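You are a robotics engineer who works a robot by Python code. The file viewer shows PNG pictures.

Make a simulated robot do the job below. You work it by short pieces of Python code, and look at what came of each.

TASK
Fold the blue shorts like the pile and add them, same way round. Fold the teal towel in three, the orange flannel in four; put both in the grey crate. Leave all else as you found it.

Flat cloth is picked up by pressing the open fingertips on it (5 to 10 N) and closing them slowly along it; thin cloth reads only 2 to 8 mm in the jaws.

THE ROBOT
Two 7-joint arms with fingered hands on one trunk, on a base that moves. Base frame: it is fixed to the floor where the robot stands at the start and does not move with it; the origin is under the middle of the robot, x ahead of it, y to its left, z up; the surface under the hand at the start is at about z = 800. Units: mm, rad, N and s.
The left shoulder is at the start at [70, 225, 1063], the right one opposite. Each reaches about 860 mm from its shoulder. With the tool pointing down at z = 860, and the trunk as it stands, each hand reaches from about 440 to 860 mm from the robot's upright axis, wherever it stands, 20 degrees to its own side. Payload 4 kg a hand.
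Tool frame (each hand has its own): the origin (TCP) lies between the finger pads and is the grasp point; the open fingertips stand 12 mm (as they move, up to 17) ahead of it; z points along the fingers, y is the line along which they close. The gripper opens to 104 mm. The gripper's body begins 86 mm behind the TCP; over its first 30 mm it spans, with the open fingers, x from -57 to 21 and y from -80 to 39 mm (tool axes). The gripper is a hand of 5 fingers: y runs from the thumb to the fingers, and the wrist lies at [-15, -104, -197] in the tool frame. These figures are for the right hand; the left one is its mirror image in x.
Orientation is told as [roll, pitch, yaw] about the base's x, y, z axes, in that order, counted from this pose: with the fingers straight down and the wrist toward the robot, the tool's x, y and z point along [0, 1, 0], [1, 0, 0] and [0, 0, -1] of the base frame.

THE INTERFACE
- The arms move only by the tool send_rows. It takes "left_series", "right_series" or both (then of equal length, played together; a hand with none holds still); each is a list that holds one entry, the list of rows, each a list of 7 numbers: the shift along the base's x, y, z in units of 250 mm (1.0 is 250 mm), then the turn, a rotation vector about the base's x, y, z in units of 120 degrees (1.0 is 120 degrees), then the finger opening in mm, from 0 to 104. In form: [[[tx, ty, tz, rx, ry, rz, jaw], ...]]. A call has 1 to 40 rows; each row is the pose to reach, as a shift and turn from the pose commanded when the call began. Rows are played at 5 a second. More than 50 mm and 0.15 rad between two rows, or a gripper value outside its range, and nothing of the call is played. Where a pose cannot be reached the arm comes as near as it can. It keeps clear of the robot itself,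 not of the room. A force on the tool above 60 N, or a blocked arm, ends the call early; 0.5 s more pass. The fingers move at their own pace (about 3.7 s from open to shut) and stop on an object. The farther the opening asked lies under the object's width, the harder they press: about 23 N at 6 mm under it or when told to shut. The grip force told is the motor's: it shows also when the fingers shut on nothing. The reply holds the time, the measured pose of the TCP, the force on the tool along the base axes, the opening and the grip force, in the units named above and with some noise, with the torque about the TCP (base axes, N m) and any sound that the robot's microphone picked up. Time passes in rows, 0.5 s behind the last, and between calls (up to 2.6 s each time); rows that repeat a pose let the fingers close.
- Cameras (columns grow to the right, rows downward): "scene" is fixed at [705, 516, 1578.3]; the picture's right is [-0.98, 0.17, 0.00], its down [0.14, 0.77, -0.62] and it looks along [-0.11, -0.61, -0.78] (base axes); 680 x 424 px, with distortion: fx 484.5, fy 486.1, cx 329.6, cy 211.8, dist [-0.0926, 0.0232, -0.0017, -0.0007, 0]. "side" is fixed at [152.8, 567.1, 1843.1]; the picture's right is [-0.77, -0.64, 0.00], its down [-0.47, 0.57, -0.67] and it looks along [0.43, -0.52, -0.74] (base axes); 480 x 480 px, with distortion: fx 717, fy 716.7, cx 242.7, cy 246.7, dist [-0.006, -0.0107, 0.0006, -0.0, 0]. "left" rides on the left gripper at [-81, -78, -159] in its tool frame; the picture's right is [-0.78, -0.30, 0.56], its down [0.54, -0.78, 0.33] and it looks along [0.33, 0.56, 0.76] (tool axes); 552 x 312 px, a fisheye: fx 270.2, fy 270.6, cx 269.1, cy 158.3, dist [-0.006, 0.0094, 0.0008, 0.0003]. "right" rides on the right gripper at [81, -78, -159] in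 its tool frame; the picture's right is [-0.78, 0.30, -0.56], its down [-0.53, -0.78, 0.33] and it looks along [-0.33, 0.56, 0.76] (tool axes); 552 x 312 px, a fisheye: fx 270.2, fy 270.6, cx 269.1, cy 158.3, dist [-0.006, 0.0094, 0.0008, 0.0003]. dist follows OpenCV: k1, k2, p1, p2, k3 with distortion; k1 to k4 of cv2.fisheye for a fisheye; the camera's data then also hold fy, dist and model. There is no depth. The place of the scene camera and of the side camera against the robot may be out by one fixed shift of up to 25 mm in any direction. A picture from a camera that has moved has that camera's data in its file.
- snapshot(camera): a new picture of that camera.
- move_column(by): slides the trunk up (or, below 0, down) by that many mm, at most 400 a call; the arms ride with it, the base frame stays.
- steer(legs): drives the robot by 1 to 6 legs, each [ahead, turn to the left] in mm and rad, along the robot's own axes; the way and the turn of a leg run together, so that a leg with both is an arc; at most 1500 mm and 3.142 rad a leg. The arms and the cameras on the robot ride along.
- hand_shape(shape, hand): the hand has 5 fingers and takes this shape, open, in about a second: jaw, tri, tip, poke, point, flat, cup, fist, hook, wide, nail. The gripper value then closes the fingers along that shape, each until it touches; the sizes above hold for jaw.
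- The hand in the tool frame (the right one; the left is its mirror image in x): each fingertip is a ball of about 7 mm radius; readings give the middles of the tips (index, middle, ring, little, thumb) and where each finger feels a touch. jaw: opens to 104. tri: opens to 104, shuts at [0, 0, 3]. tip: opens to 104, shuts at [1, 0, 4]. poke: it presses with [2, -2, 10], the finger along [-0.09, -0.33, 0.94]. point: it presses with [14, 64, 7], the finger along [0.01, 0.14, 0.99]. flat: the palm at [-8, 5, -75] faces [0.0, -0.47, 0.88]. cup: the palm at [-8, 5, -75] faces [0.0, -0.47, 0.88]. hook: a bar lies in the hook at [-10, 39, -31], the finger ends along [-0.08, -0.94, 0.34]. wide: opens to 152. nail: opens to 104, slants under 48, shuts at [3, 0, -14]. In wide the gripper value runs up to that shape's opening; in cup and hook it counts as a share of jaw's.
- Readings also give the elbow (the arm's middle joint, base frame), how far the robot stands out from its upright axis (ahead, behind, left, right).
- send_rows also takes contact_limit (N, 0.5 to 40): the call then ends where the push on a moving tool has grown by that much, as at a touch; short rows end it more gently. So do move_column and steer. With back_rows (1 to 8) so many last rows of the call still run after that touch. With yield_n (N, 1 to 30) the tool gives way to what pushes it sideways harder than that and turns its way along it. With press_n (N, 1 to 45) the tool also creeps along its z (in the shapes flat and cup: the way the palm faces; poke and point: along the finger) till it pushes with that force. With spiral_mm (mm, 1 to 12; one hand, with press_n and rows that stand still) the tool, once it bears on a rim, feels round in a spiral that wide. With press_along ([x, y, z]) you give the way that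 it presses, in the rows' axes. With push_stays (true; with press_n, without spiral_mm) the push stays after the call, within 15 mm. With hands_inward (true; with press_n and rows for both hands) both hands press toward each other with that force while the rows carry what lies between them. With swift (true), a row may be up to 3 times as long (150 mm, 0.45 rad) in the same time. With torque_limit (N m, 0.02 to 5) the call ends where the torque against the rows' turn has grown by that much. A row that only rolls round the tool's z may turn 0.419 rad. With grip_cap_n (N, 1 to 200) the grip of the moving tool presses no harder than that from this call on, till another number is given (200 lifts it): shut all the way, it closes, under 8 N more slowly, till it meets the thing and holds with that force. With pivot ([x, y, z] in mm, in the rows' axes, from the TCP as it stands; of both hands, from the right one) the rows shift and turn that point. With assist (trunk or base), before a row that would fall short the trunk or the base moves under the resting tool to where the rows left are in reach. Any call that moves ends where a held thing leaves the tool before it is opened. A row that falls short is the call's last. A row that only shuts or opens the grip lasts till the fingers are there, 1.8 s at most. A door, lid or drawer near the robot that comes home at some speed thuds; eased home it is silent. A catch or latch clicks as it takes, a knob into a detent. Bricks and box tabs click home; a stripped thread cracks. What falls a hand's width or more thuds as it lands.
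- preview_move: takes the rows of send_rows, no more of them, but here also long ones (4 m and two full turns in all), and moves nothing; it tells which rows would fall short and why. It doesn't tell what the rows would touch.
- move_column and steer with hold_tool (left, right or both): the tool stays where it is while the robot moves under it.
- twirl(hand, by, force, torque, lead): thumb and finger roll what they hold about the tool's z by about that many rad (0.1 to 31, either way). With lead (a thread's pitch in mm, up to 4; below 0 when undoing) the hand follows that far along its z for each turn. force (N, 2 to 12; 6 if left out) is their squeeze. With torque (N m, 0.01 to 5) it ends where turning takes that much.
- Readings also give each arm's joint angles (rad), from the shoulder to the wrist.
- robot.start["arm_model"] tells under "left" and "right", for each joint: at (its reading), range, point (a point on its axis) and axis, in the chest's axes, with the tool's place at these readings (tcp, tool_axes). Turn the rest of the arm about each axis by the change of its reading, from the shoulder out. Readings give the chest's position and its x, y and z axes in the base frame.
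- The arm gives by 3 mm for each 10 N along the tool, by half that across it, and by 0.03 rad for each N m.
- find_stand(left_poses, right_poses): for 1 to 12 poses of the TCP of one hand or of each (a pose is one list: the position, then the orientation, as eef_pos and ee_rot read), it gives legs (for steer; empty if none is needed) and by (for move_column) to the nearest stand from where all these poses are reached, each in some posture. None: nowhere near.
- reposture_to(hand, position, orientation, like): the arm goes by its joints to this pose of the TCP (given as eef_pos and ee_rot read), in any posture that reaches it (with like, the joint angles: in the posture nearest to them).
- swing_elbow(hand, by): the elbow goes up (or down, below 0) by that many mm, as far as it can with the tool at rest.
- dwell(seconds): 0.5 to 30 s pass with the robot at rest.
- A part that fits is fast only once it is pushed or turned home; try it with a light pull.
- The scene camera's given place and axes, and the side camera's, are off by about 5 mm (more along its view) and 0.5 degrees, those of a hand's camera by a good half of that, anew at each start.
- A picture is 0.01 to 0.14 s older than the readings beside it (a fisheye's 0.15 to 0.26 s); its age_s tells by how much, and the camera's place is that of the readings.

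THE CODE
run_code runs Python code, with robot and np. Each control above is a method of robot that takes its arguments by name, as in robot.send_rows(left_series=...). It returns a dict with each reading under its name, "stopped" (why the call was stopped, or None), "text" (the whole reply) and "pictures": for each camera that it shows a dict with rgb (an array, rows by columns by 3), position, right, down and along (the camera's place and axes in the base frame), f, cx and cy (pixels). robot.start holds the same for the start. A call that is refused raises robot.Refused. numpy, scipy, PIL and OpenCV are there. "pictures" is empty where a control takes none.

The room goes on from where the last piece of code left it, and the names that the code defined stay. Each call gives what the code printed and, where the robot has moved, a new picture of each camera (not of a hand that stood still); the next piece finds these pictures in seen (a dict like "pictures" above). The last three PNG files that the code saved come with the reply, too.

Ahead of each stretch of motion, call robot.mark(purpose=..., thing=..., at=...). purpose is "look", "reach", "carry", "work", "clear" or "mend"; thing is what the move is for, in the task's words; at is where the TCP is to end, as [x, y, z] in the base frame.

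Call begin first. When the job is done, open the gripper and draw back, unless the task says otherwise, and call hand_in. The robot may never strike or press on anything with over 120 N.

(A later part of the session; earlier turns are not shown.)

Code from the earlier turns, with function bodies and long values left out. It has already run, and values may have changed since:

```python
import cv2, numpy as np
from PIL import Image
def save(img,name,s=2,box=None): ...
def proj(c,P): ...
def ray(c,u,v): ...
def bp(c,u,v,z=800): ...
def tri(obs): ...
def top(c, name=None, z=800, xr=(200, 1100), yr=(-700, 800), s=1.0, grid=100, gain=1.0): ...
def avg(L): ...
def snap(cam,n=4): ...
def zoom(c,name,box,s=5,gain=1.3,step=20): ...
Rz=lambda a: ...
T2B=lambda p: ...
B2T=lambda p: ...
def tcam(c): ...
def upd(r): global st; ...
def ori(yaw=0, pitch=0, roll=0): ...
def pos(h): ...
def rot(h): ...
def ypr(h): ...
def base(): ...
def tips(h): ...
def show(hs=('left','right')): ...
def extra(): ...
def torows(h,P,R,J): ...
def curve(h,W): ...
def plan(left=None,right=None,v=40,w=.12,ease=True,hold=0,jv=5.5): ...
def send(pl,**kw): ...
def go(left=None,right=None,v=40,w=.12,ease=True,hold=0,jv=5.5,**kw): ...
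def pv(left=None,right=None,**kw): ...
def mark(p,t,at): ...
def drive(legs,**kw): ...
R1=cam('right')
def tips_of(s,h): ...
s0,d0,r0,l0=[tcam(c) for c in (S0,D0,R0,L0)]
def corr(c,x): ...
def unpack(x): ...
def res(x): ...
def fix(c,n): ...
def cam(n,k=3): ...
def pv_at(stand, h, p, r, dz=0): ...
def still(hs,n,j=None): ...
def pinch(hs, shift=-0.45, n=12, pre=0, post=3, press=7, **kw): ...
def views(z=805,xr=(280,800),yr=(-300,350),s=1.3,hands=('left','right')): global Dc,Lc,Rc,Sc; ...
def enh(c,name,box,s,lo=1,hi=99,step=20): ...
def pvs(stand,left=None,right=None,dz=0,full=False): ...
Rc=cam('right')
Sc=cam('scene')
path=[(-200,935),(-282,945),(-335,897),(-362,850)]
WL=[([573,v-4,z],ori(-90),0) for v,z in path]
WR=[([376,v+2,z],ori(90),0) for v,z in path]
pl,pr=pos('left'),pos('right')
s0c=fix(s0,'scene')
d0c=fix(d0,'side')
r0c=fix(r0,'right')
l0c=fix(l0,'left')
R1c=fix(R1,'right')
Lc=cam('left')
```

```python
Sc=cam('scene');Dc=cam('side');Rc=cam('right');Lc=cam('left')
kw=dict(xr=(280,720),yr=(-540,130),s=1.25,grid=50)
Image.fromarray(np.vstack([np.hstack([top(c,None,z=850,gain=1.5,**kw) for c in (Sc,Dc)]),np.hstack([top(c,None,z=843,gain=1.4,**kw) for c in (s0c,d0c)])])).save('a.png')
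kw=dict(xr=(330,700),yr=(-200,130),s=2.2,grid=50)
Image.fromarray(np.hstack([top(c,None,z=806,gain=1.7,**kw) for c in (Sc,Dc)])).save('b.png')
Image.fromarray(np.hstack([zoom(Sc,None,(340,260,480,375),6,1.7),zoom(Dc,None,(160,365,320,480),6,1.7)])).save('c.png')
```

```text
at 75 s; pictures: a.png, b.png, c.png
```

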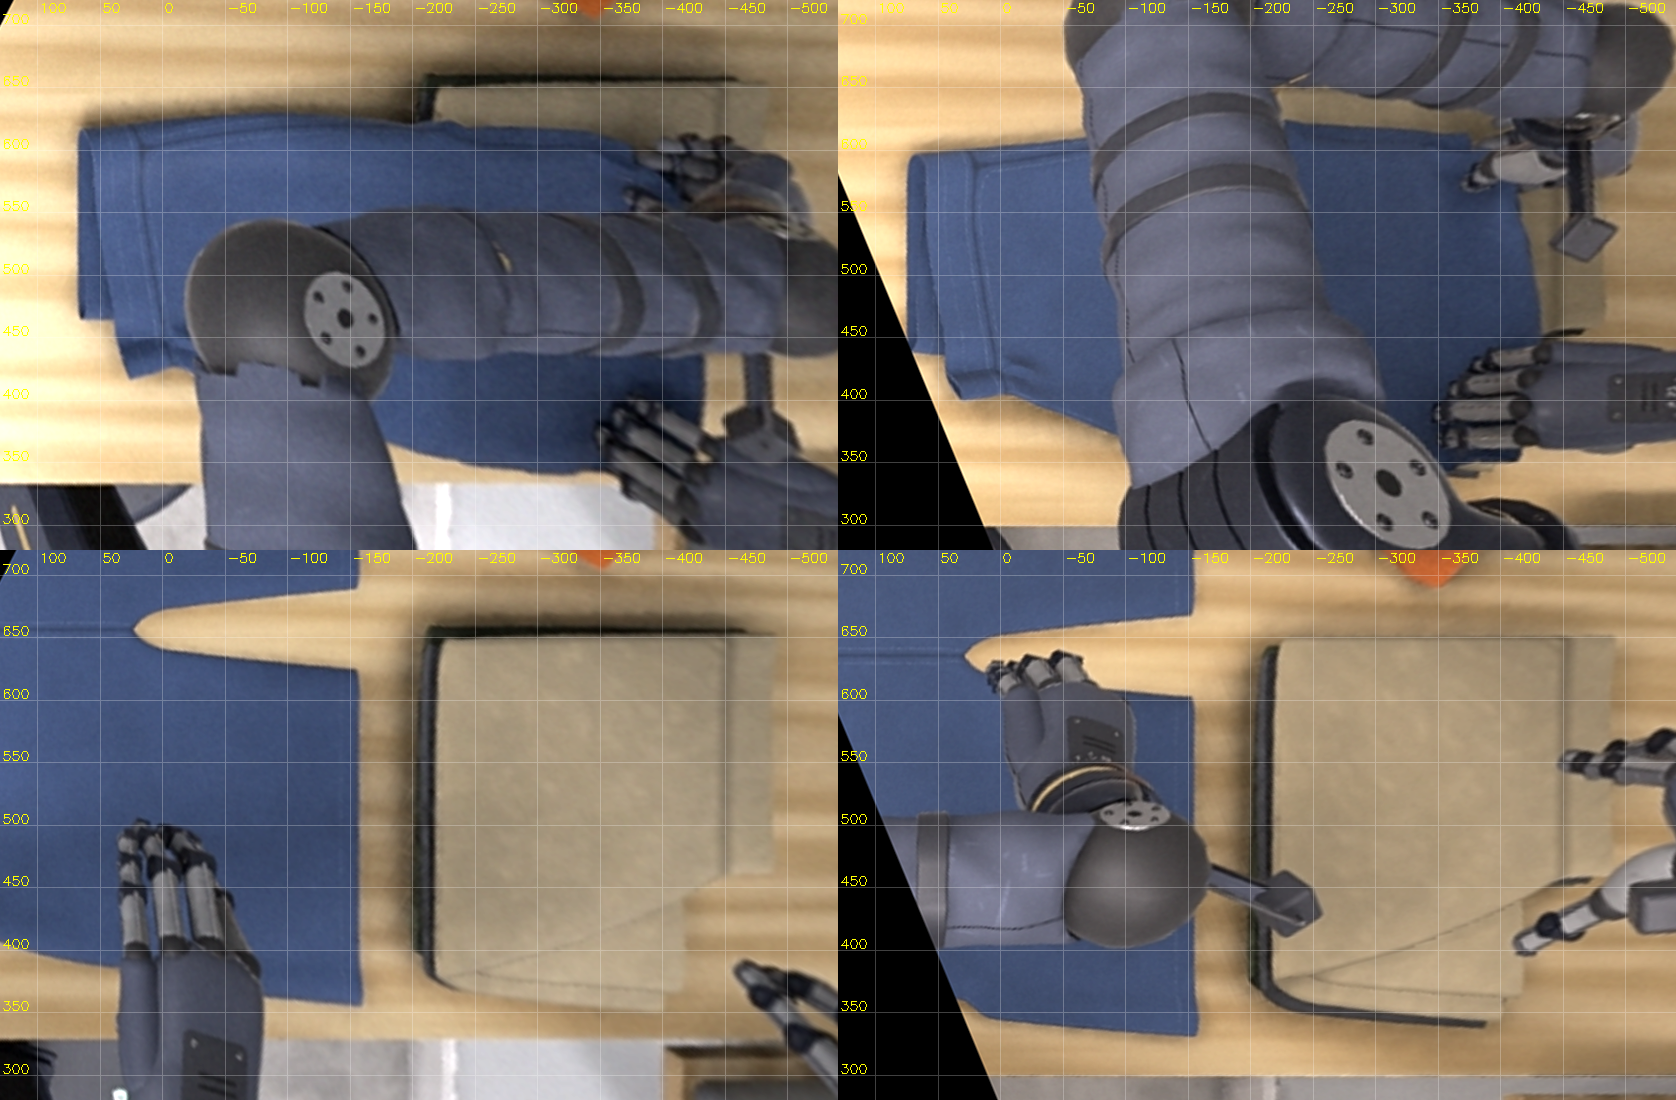

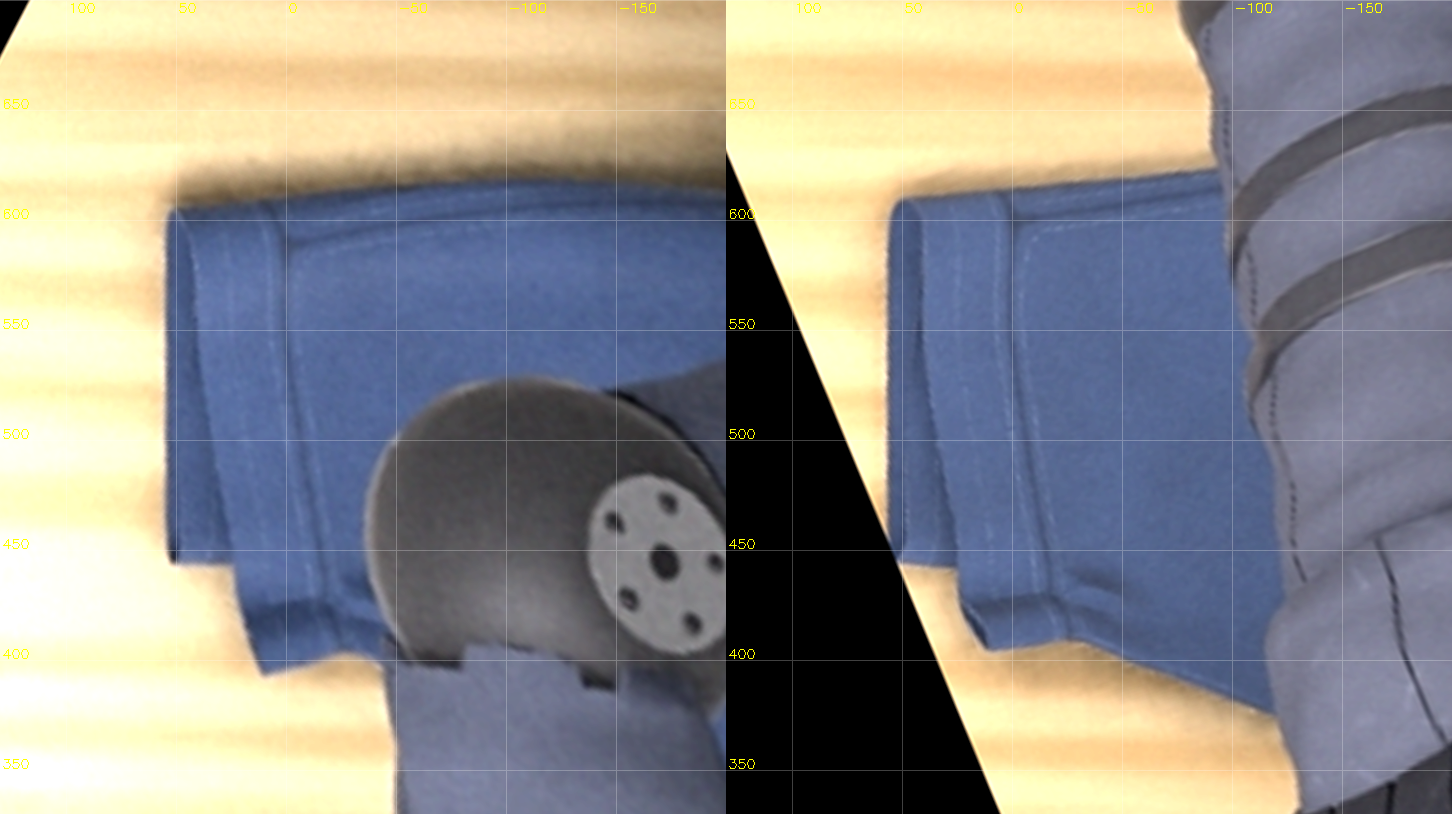

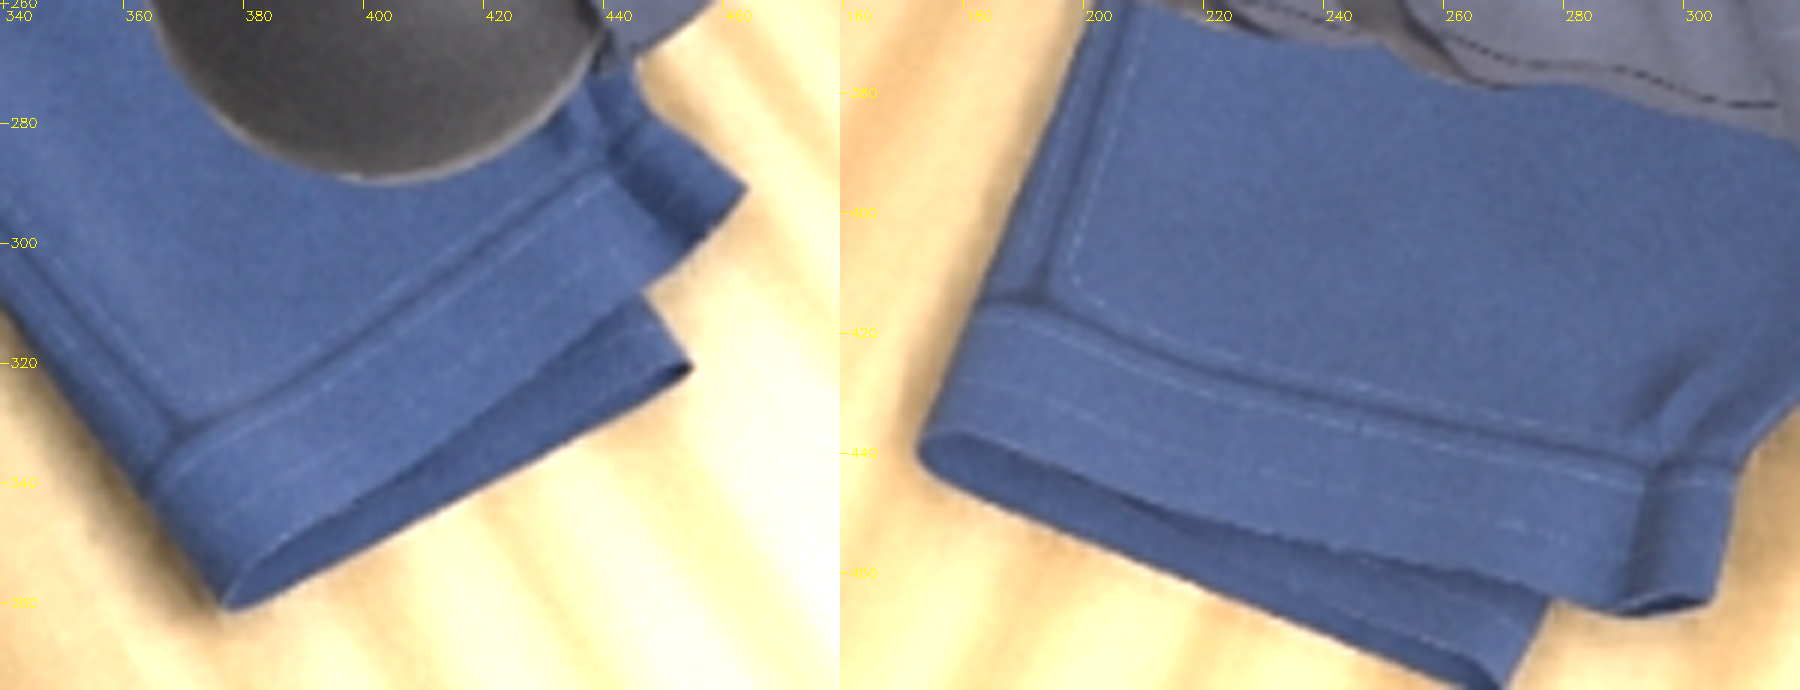

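```python
WL=[([583,-363,871],ori(-90),0),([583,-366,870],ori(-90,2),18),([583,-380,870],ori(-90,4),50),([583,-450,870],ori(-90,4),56)]
WR=[([386,-358,871],ori(90),0),([386,-360,870],ori(90,-2),18),([386,-374,871],ori(90,-4),50),([386,-450,871],ori(90,-4),56)]
pv(left=WL,right=WR,v=12)
mark('clear','blue shorts',WR[-1][0]);go(left=WL,right=WR,v=12,contact_limit=10)
Sc=cam('scene');Dc=cam('side');Rc=cam('right');Lc=cam('left')
zoom(Lc,'b.png',(0,0,552,312),2.8,1.8,50);zoom(Rc,'c.png',(0,0,552,312),2.8,1.8,50);
```

```text
19 rows: every row is in reach
left fingertips at the last pose, as now bent (base frame): [[689.0, -275.0, 867.0], [704.0, -268.0, 866.0], [716.0, -258.0, 870.0], [732.0, -255.0, 882.0], [687.0, -258.0, 869.0]]
right fingertips at the last pose, as now bent (base frame): [[490.0, -305.0, 864.0], [508.0, -302.0, 865.0], [525.0, -302.0, 869.0], [538.0, -295.0, 882.0], [499.0, -319.0, 870.0]]
t 81.0 stop None base [125.  -89.  -29.7] chest z 1263.0
  left [ 582.6 -450.5  869.6] [-90.2   4.   -0.2] F [-0.   1.4  0.3] w 55.0 g 0.0 elb [ 576.  -28. 1114.]
  right [ 386.3 -449.6  870.4] [90.2 -3.9  0.3] F [ 0.2  2.8 -0.1] w 55.4 g 0.0 elb [ 138. -636. 1206.]
   | left joints allow a turn about the tool's z of: [1.047, -1.92]
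   | right joints allow a turn about the tool's z of: [3.491, -2.443]
at 81 s; pictures: scene, right, left, side, b.png, c.png
```

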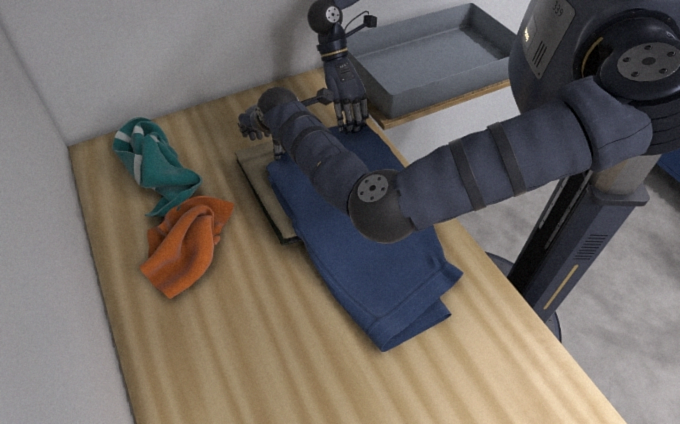

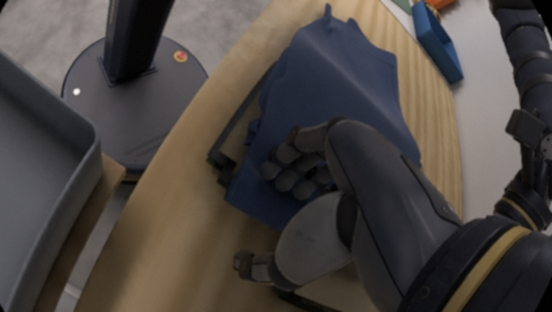

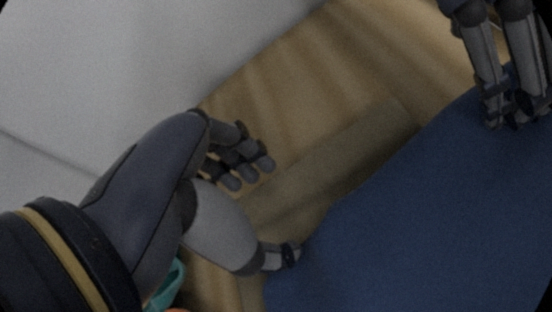

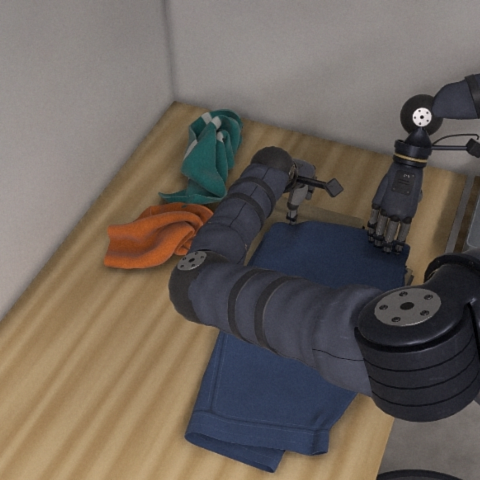

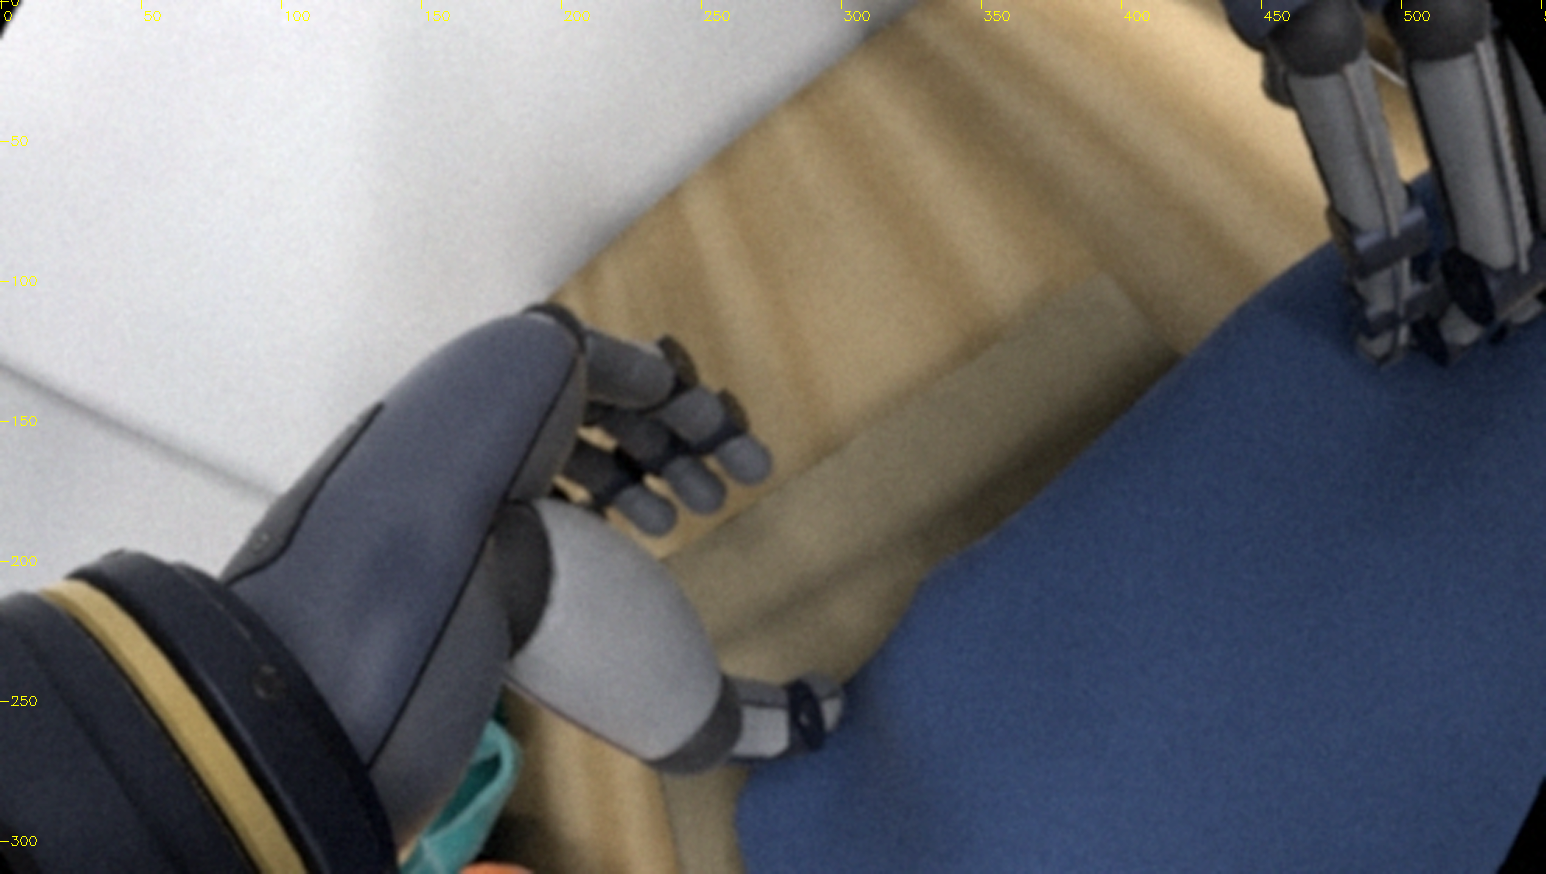

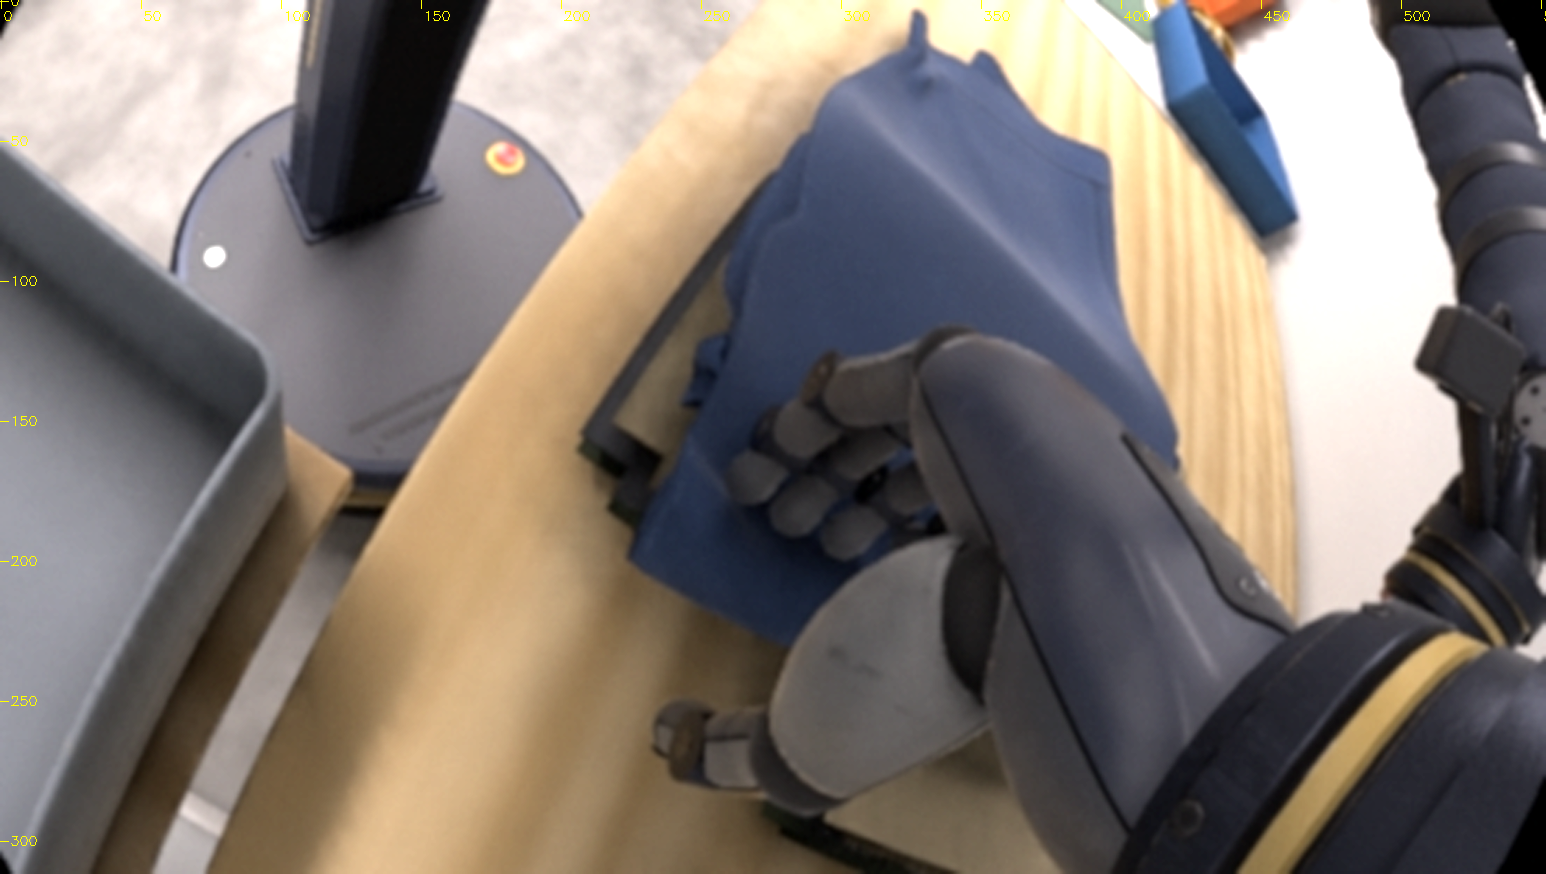

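```python
WL=[([583,-445,900],ori(-90,2),56),([590,-330,945],ori(-90),56),([600,20,930],ori(-90),56)]
WR=[([386,-445,902],ori(90,-2),56),([392,-340,945],ori(90),56),([420,-60,930],ori(90),56)]
pv(left=WL,right=WR)
mark('reach','blue shorts',WR[-1][0]);go(left=WL,right=WR)
Sc=cam('scene');Dc=cam('side');Rc=cam('right');Lc=cam('left')
kw=dict(xr=(280,720),yr=(-540,130),s=1.25,grid=50)
Image.fromarray(np.vstack([np.hstack([top(c,None,z=852,gain=1.5,**kw) for c in (Sc,Dc)]),np.hstack([top(c,None,z=806,gain=1.7,**kw) for c in (Lc,Rc)])])).save('a.png')
zoom(Lc,'b.png',(200,0,552,312),4,1.8,50);zoom(Sc,'c.png',(220,100,480,360),5,1.7);
```

```text
15 rows: every row is in reach
left fingertips at the last pose, as now bent (base frame): [[572.0, 161.0, 926.0], [589.0, 165.0, 926.0], [604.0, 169.0, 930.0], [620.0, 171.0, 942.0], [557.0, 229.0, 927.0]]
right fingertips at the last pose, as now bent (base frame): [[403.0, 97.0, 926.0], [419.0, 102.0, 926.0], [435.0, 107.0, 930.0], [449.0, 113.0, 942.0], [429.0, 31.0, 927.0]]
t 84.7 stop None base [125.  -89.  -29.7] chest z 1262.2
  left [600.9  20.4 929.7] [-89.6  -0.    0.1] F [ 0.1 -0.6  0.6] w 54.8 g 0.1 elb [ 465.  360. 1264.]
  right [419.9 -60.  929.4] [90.2 -0.2  0.1] F [-0.4  0.5  0.2] w 55.2 g 0.1 elb [ 371. -456. 1209.]
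   | left joints allow a turn about the tool's z of: [2.967, -0.175]
   | right joints allow a turn about the tool's z of: [1.222, -1.222]
at 85 s; pictures: scene, right, left, side, a.png, b.png, c.png
```

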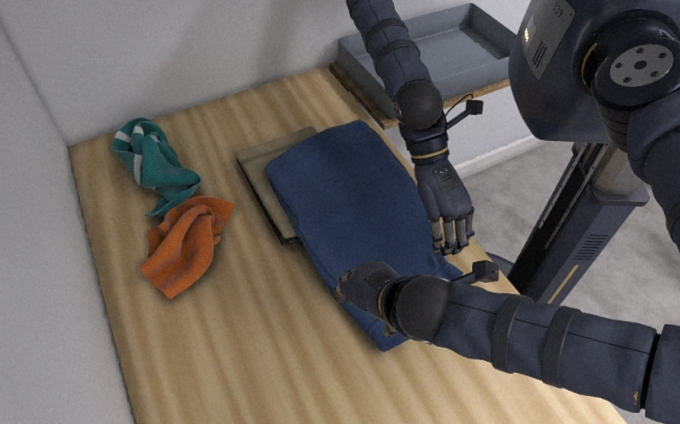

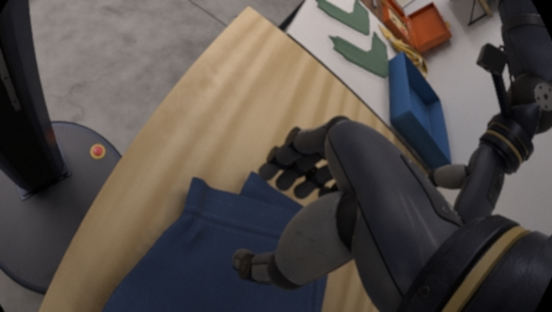

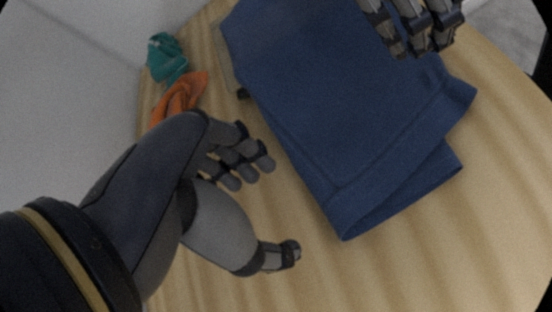

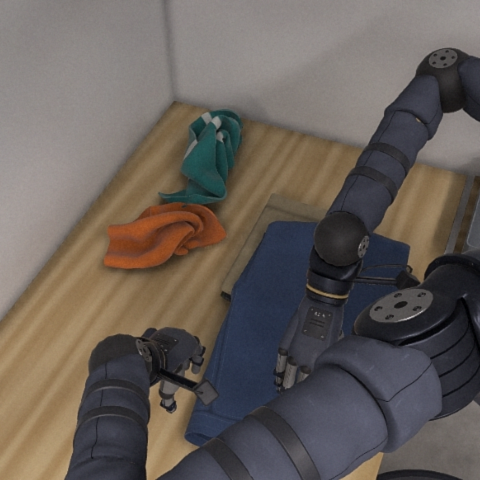

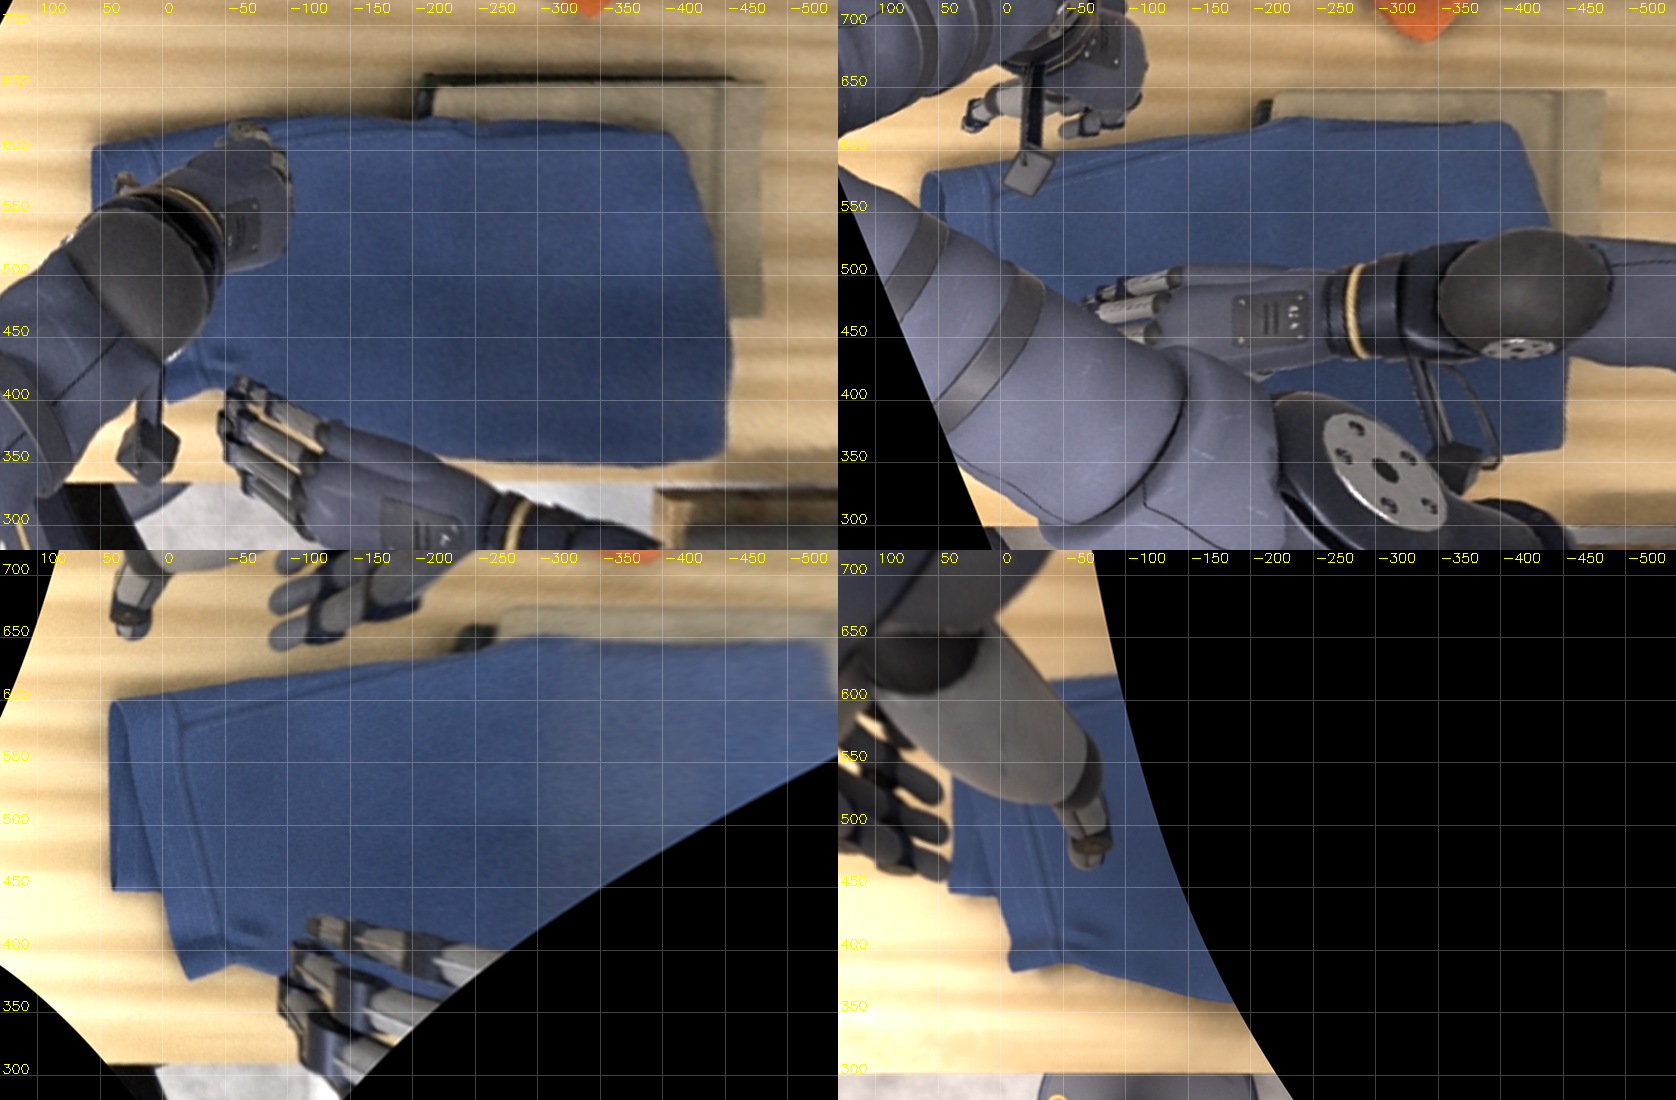

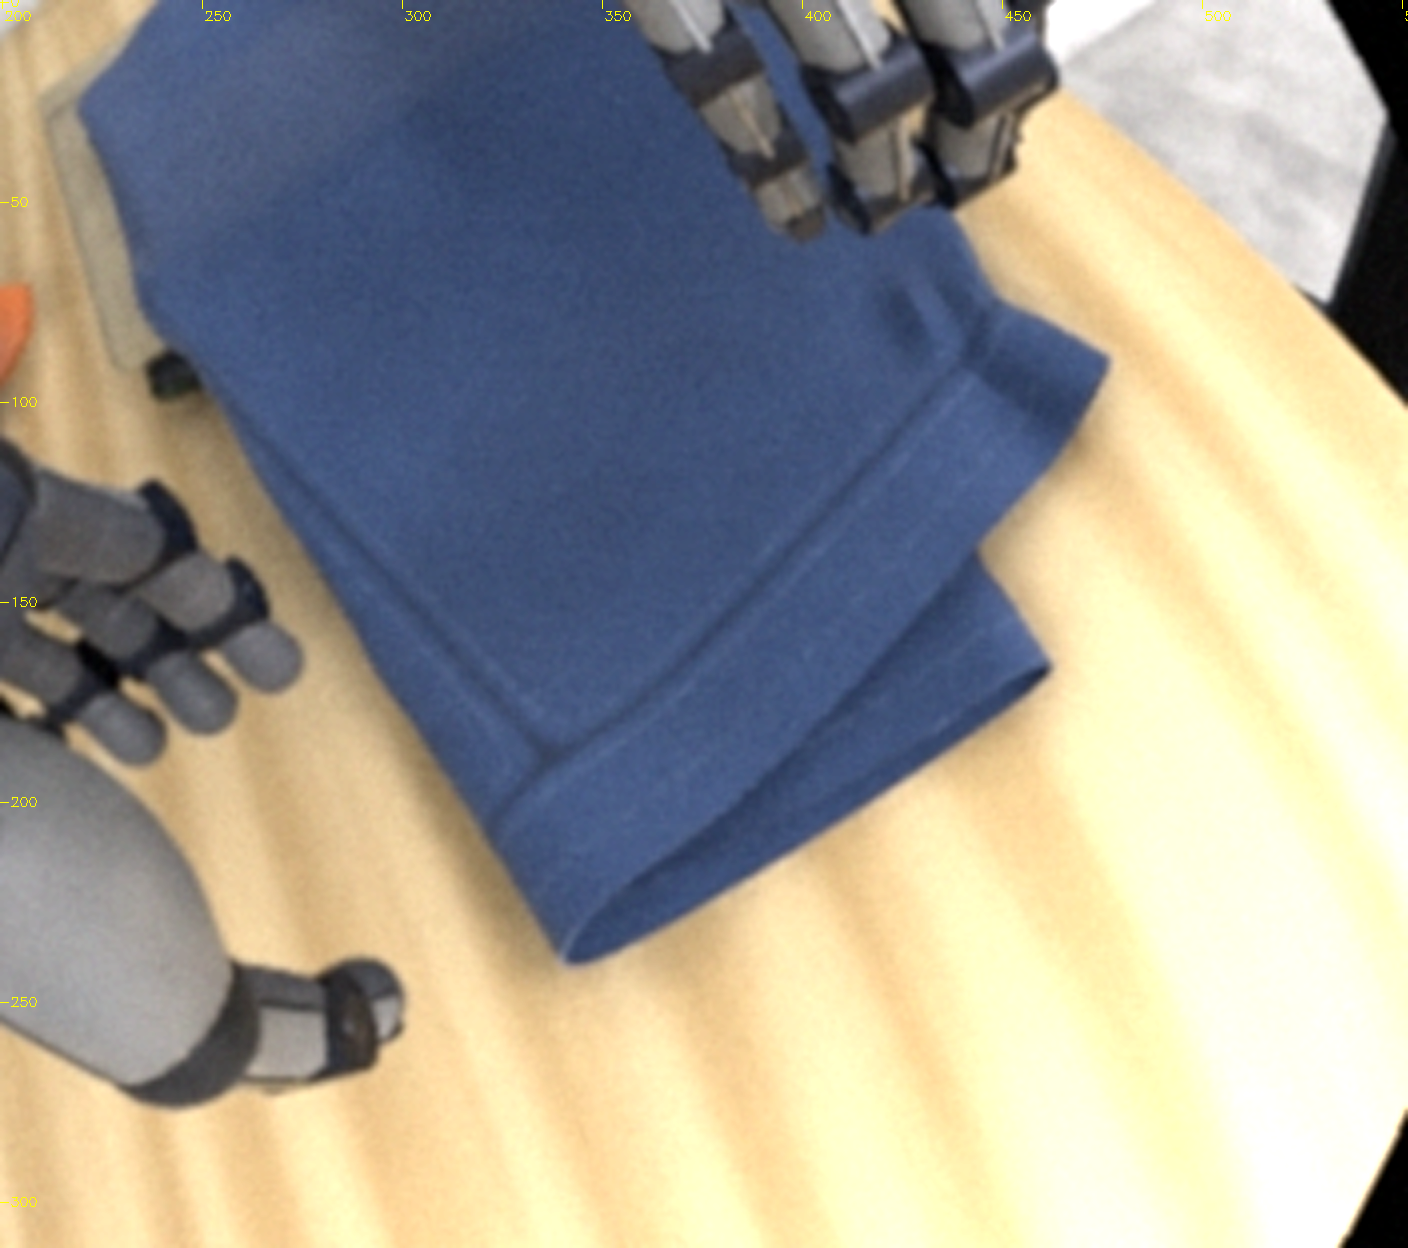

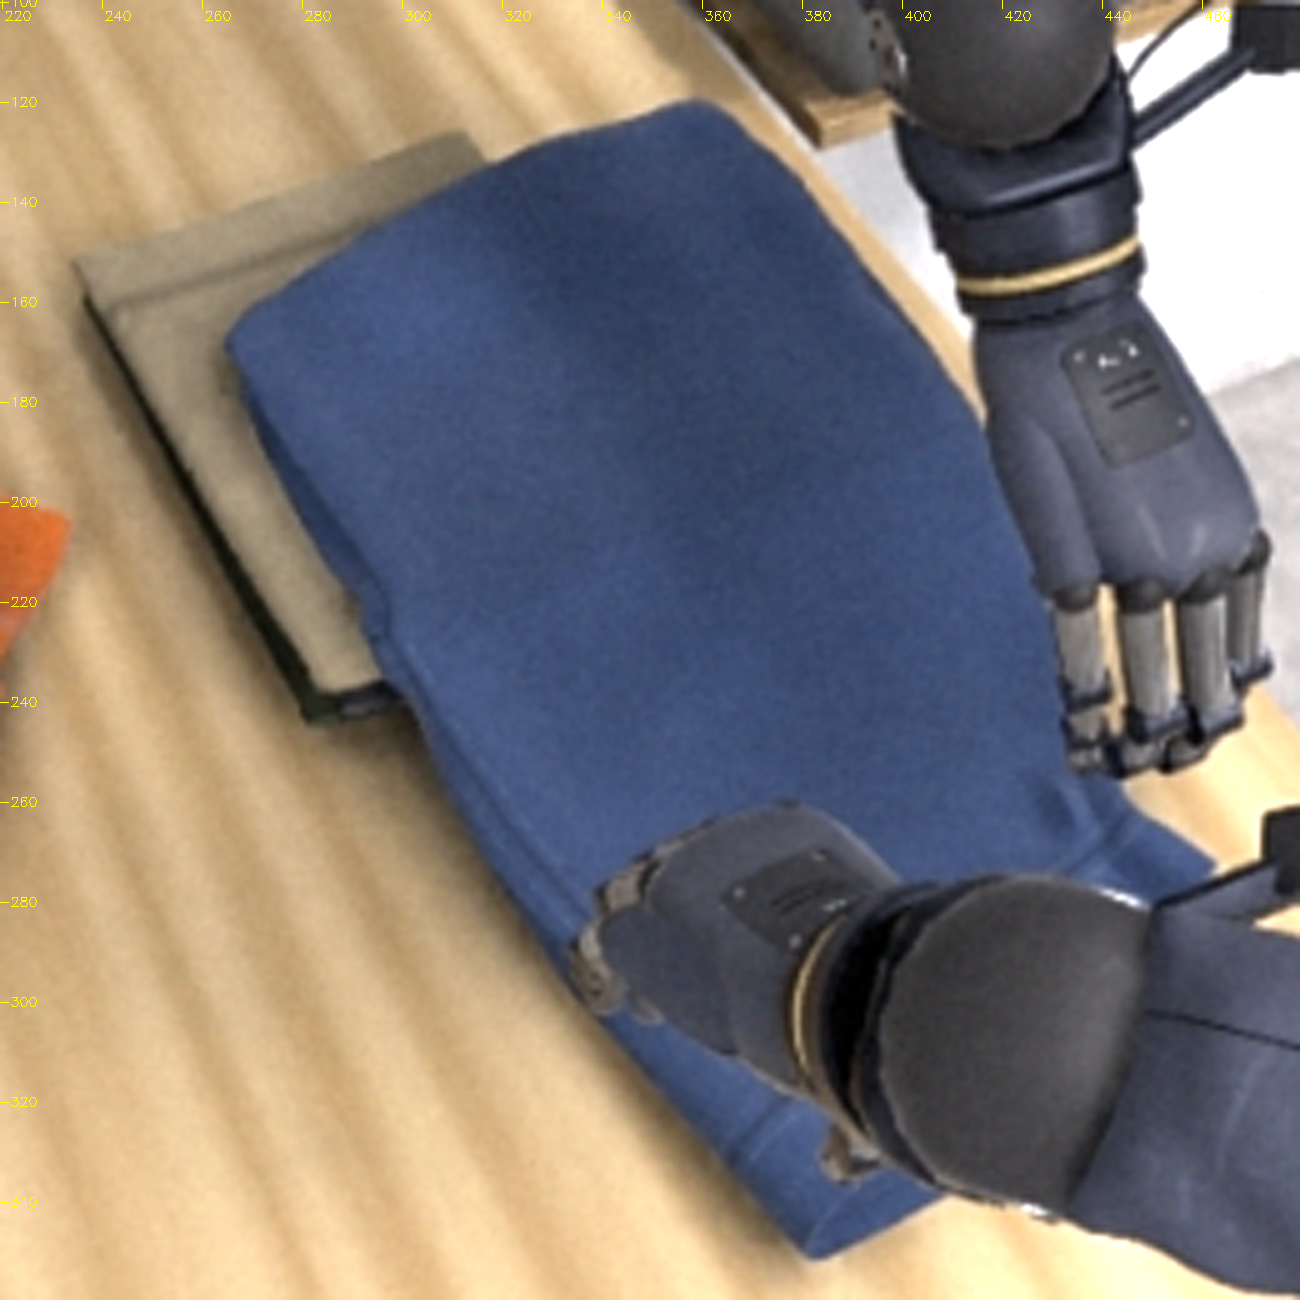

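```python
oL=ori(-90,-8);oR=ori(90,-8)
WL=[([565,32,870],oL,56),([546,36,823],oL,56)]
WR=[([436,-56,870],oR,56),([441,-55,823],oR,56)]
pv(left=WL,right=WR)
mark('mend','blue shorts',WR[-1][0]);go(left=WL,right=WR,v=25,hold=2)
print(tips('left').round(0).tolist(),tips('right').round(0).tolist())
```

```text
6 rows: every row is in reach
left fingertips at the last pose, as now bent (base frame): [[514.0, 160.0, 815.0], [531.0, 164.0, 814.0], [547.0, 168.0, 818.0], [563.0, 168.0, 830.0], [500.0, 228.0, 825.0]]
right fingertips at the last pose, as now bent (base frame): [[422.0, 107.0, 815.0], [438.0, 112.0, 815.0], [454.0, 117.0, 819.0], [467.0, 125.0, 831.0], [448.0, 41.0, 825.0]]
t 86.6 stop None base [125.  -89.  -29.7] chest z 1263.1
  left [545.6  36.1 823.4] [-90.5  -7.7  -0.1] F [2.3 0.8 1.8] w 54.8 g 0.0 elb [ 488.  342. 1229.]
  right [440.8 -54.9 823.3] [89.9 -7.9 -0.2] F [-0.7 -0.5  1.6] w 55.2 g 0.0 elb [ 337. -414. 1085.]
   | left_mean force: [1.94, 0.97, 1.59]
   | right_mean force: [-0.54, -0.63, 1.3]
   | left joints allow a turn about the tool's z of: [2.967, 0.0]
   | right joints allow a turn about the tool's z of: [1.571, -0.698]
[[540.0, 2.0, 814.0], [557.0, 2.0, 814.0], [572.0, 1.0, 818.0], [589.0, -4.0, 830.0], [546.0, 72.0, 825.0]] [[435.0, -22.0, 814.0], [452.0, -20.0, 814.0], [469.0, -21.0, 819.0], [484.0, -16.0, 830.0], [441.0, -91.0, 825.0]]
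at 87 s; pictures: scene, right, left, side
```

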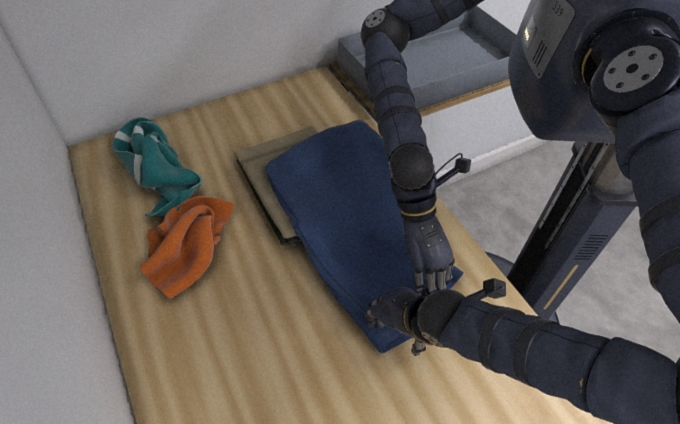

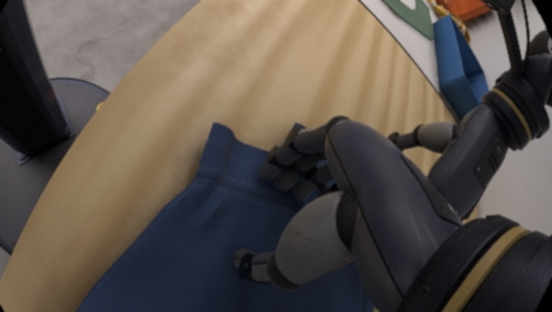

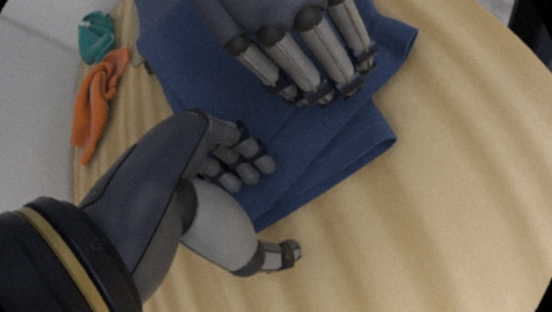

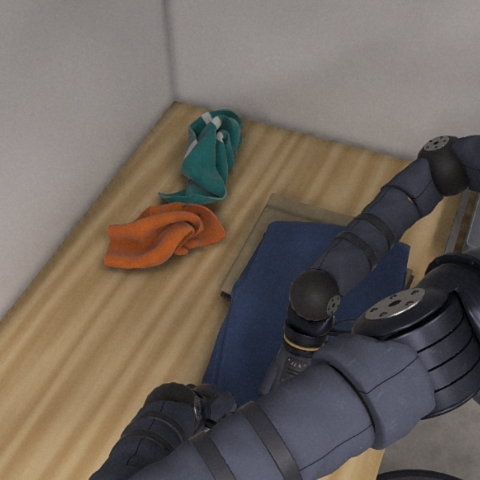

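```python
pl,pr=pos('left'),pos('right')
WL=[(pl+[45,12,.5],oL,56)];WR=[(pr+[45,30,.5],oR,56)]
mark('mend','blue shorts',WR[-1][0]);go(left=WL,right=WR,v=8)
Lc=cam('left');Rc=cam('right')
kw=dict(xr=(330,700),yr=(-200,130),s=2.2,grid=50)
Image.fromarray(np.hstack([top(c,None,z=808,gain=1.7,**kw) for c in (Lc,Rc)])).save('b.png')
```

```text
t 88.8 stop None base [125.  -89.  -29.7] chest z 1262.2
  left [590.1  47.8 824.1] [-90.   -8.1   0.1] F [-1.1 -0.8  0.4] w 55.2 g 0.0 elb [ 493.  339. 1227.]
  right [485.8 -25.5 824.5] [89.9 -7.9 -0.1] F [-1.9 -1.9 -0.5] w 55.0 g 0.0 elb [ 331. -362. 1058.]
   | left joints allow a turn about the tool's z of: [2.967, 0.0]
   | right joints allow a turn about the tool's z of: [1.047, -0.175]
at 89 s; pictures: scene, right, left, side, b.png
```

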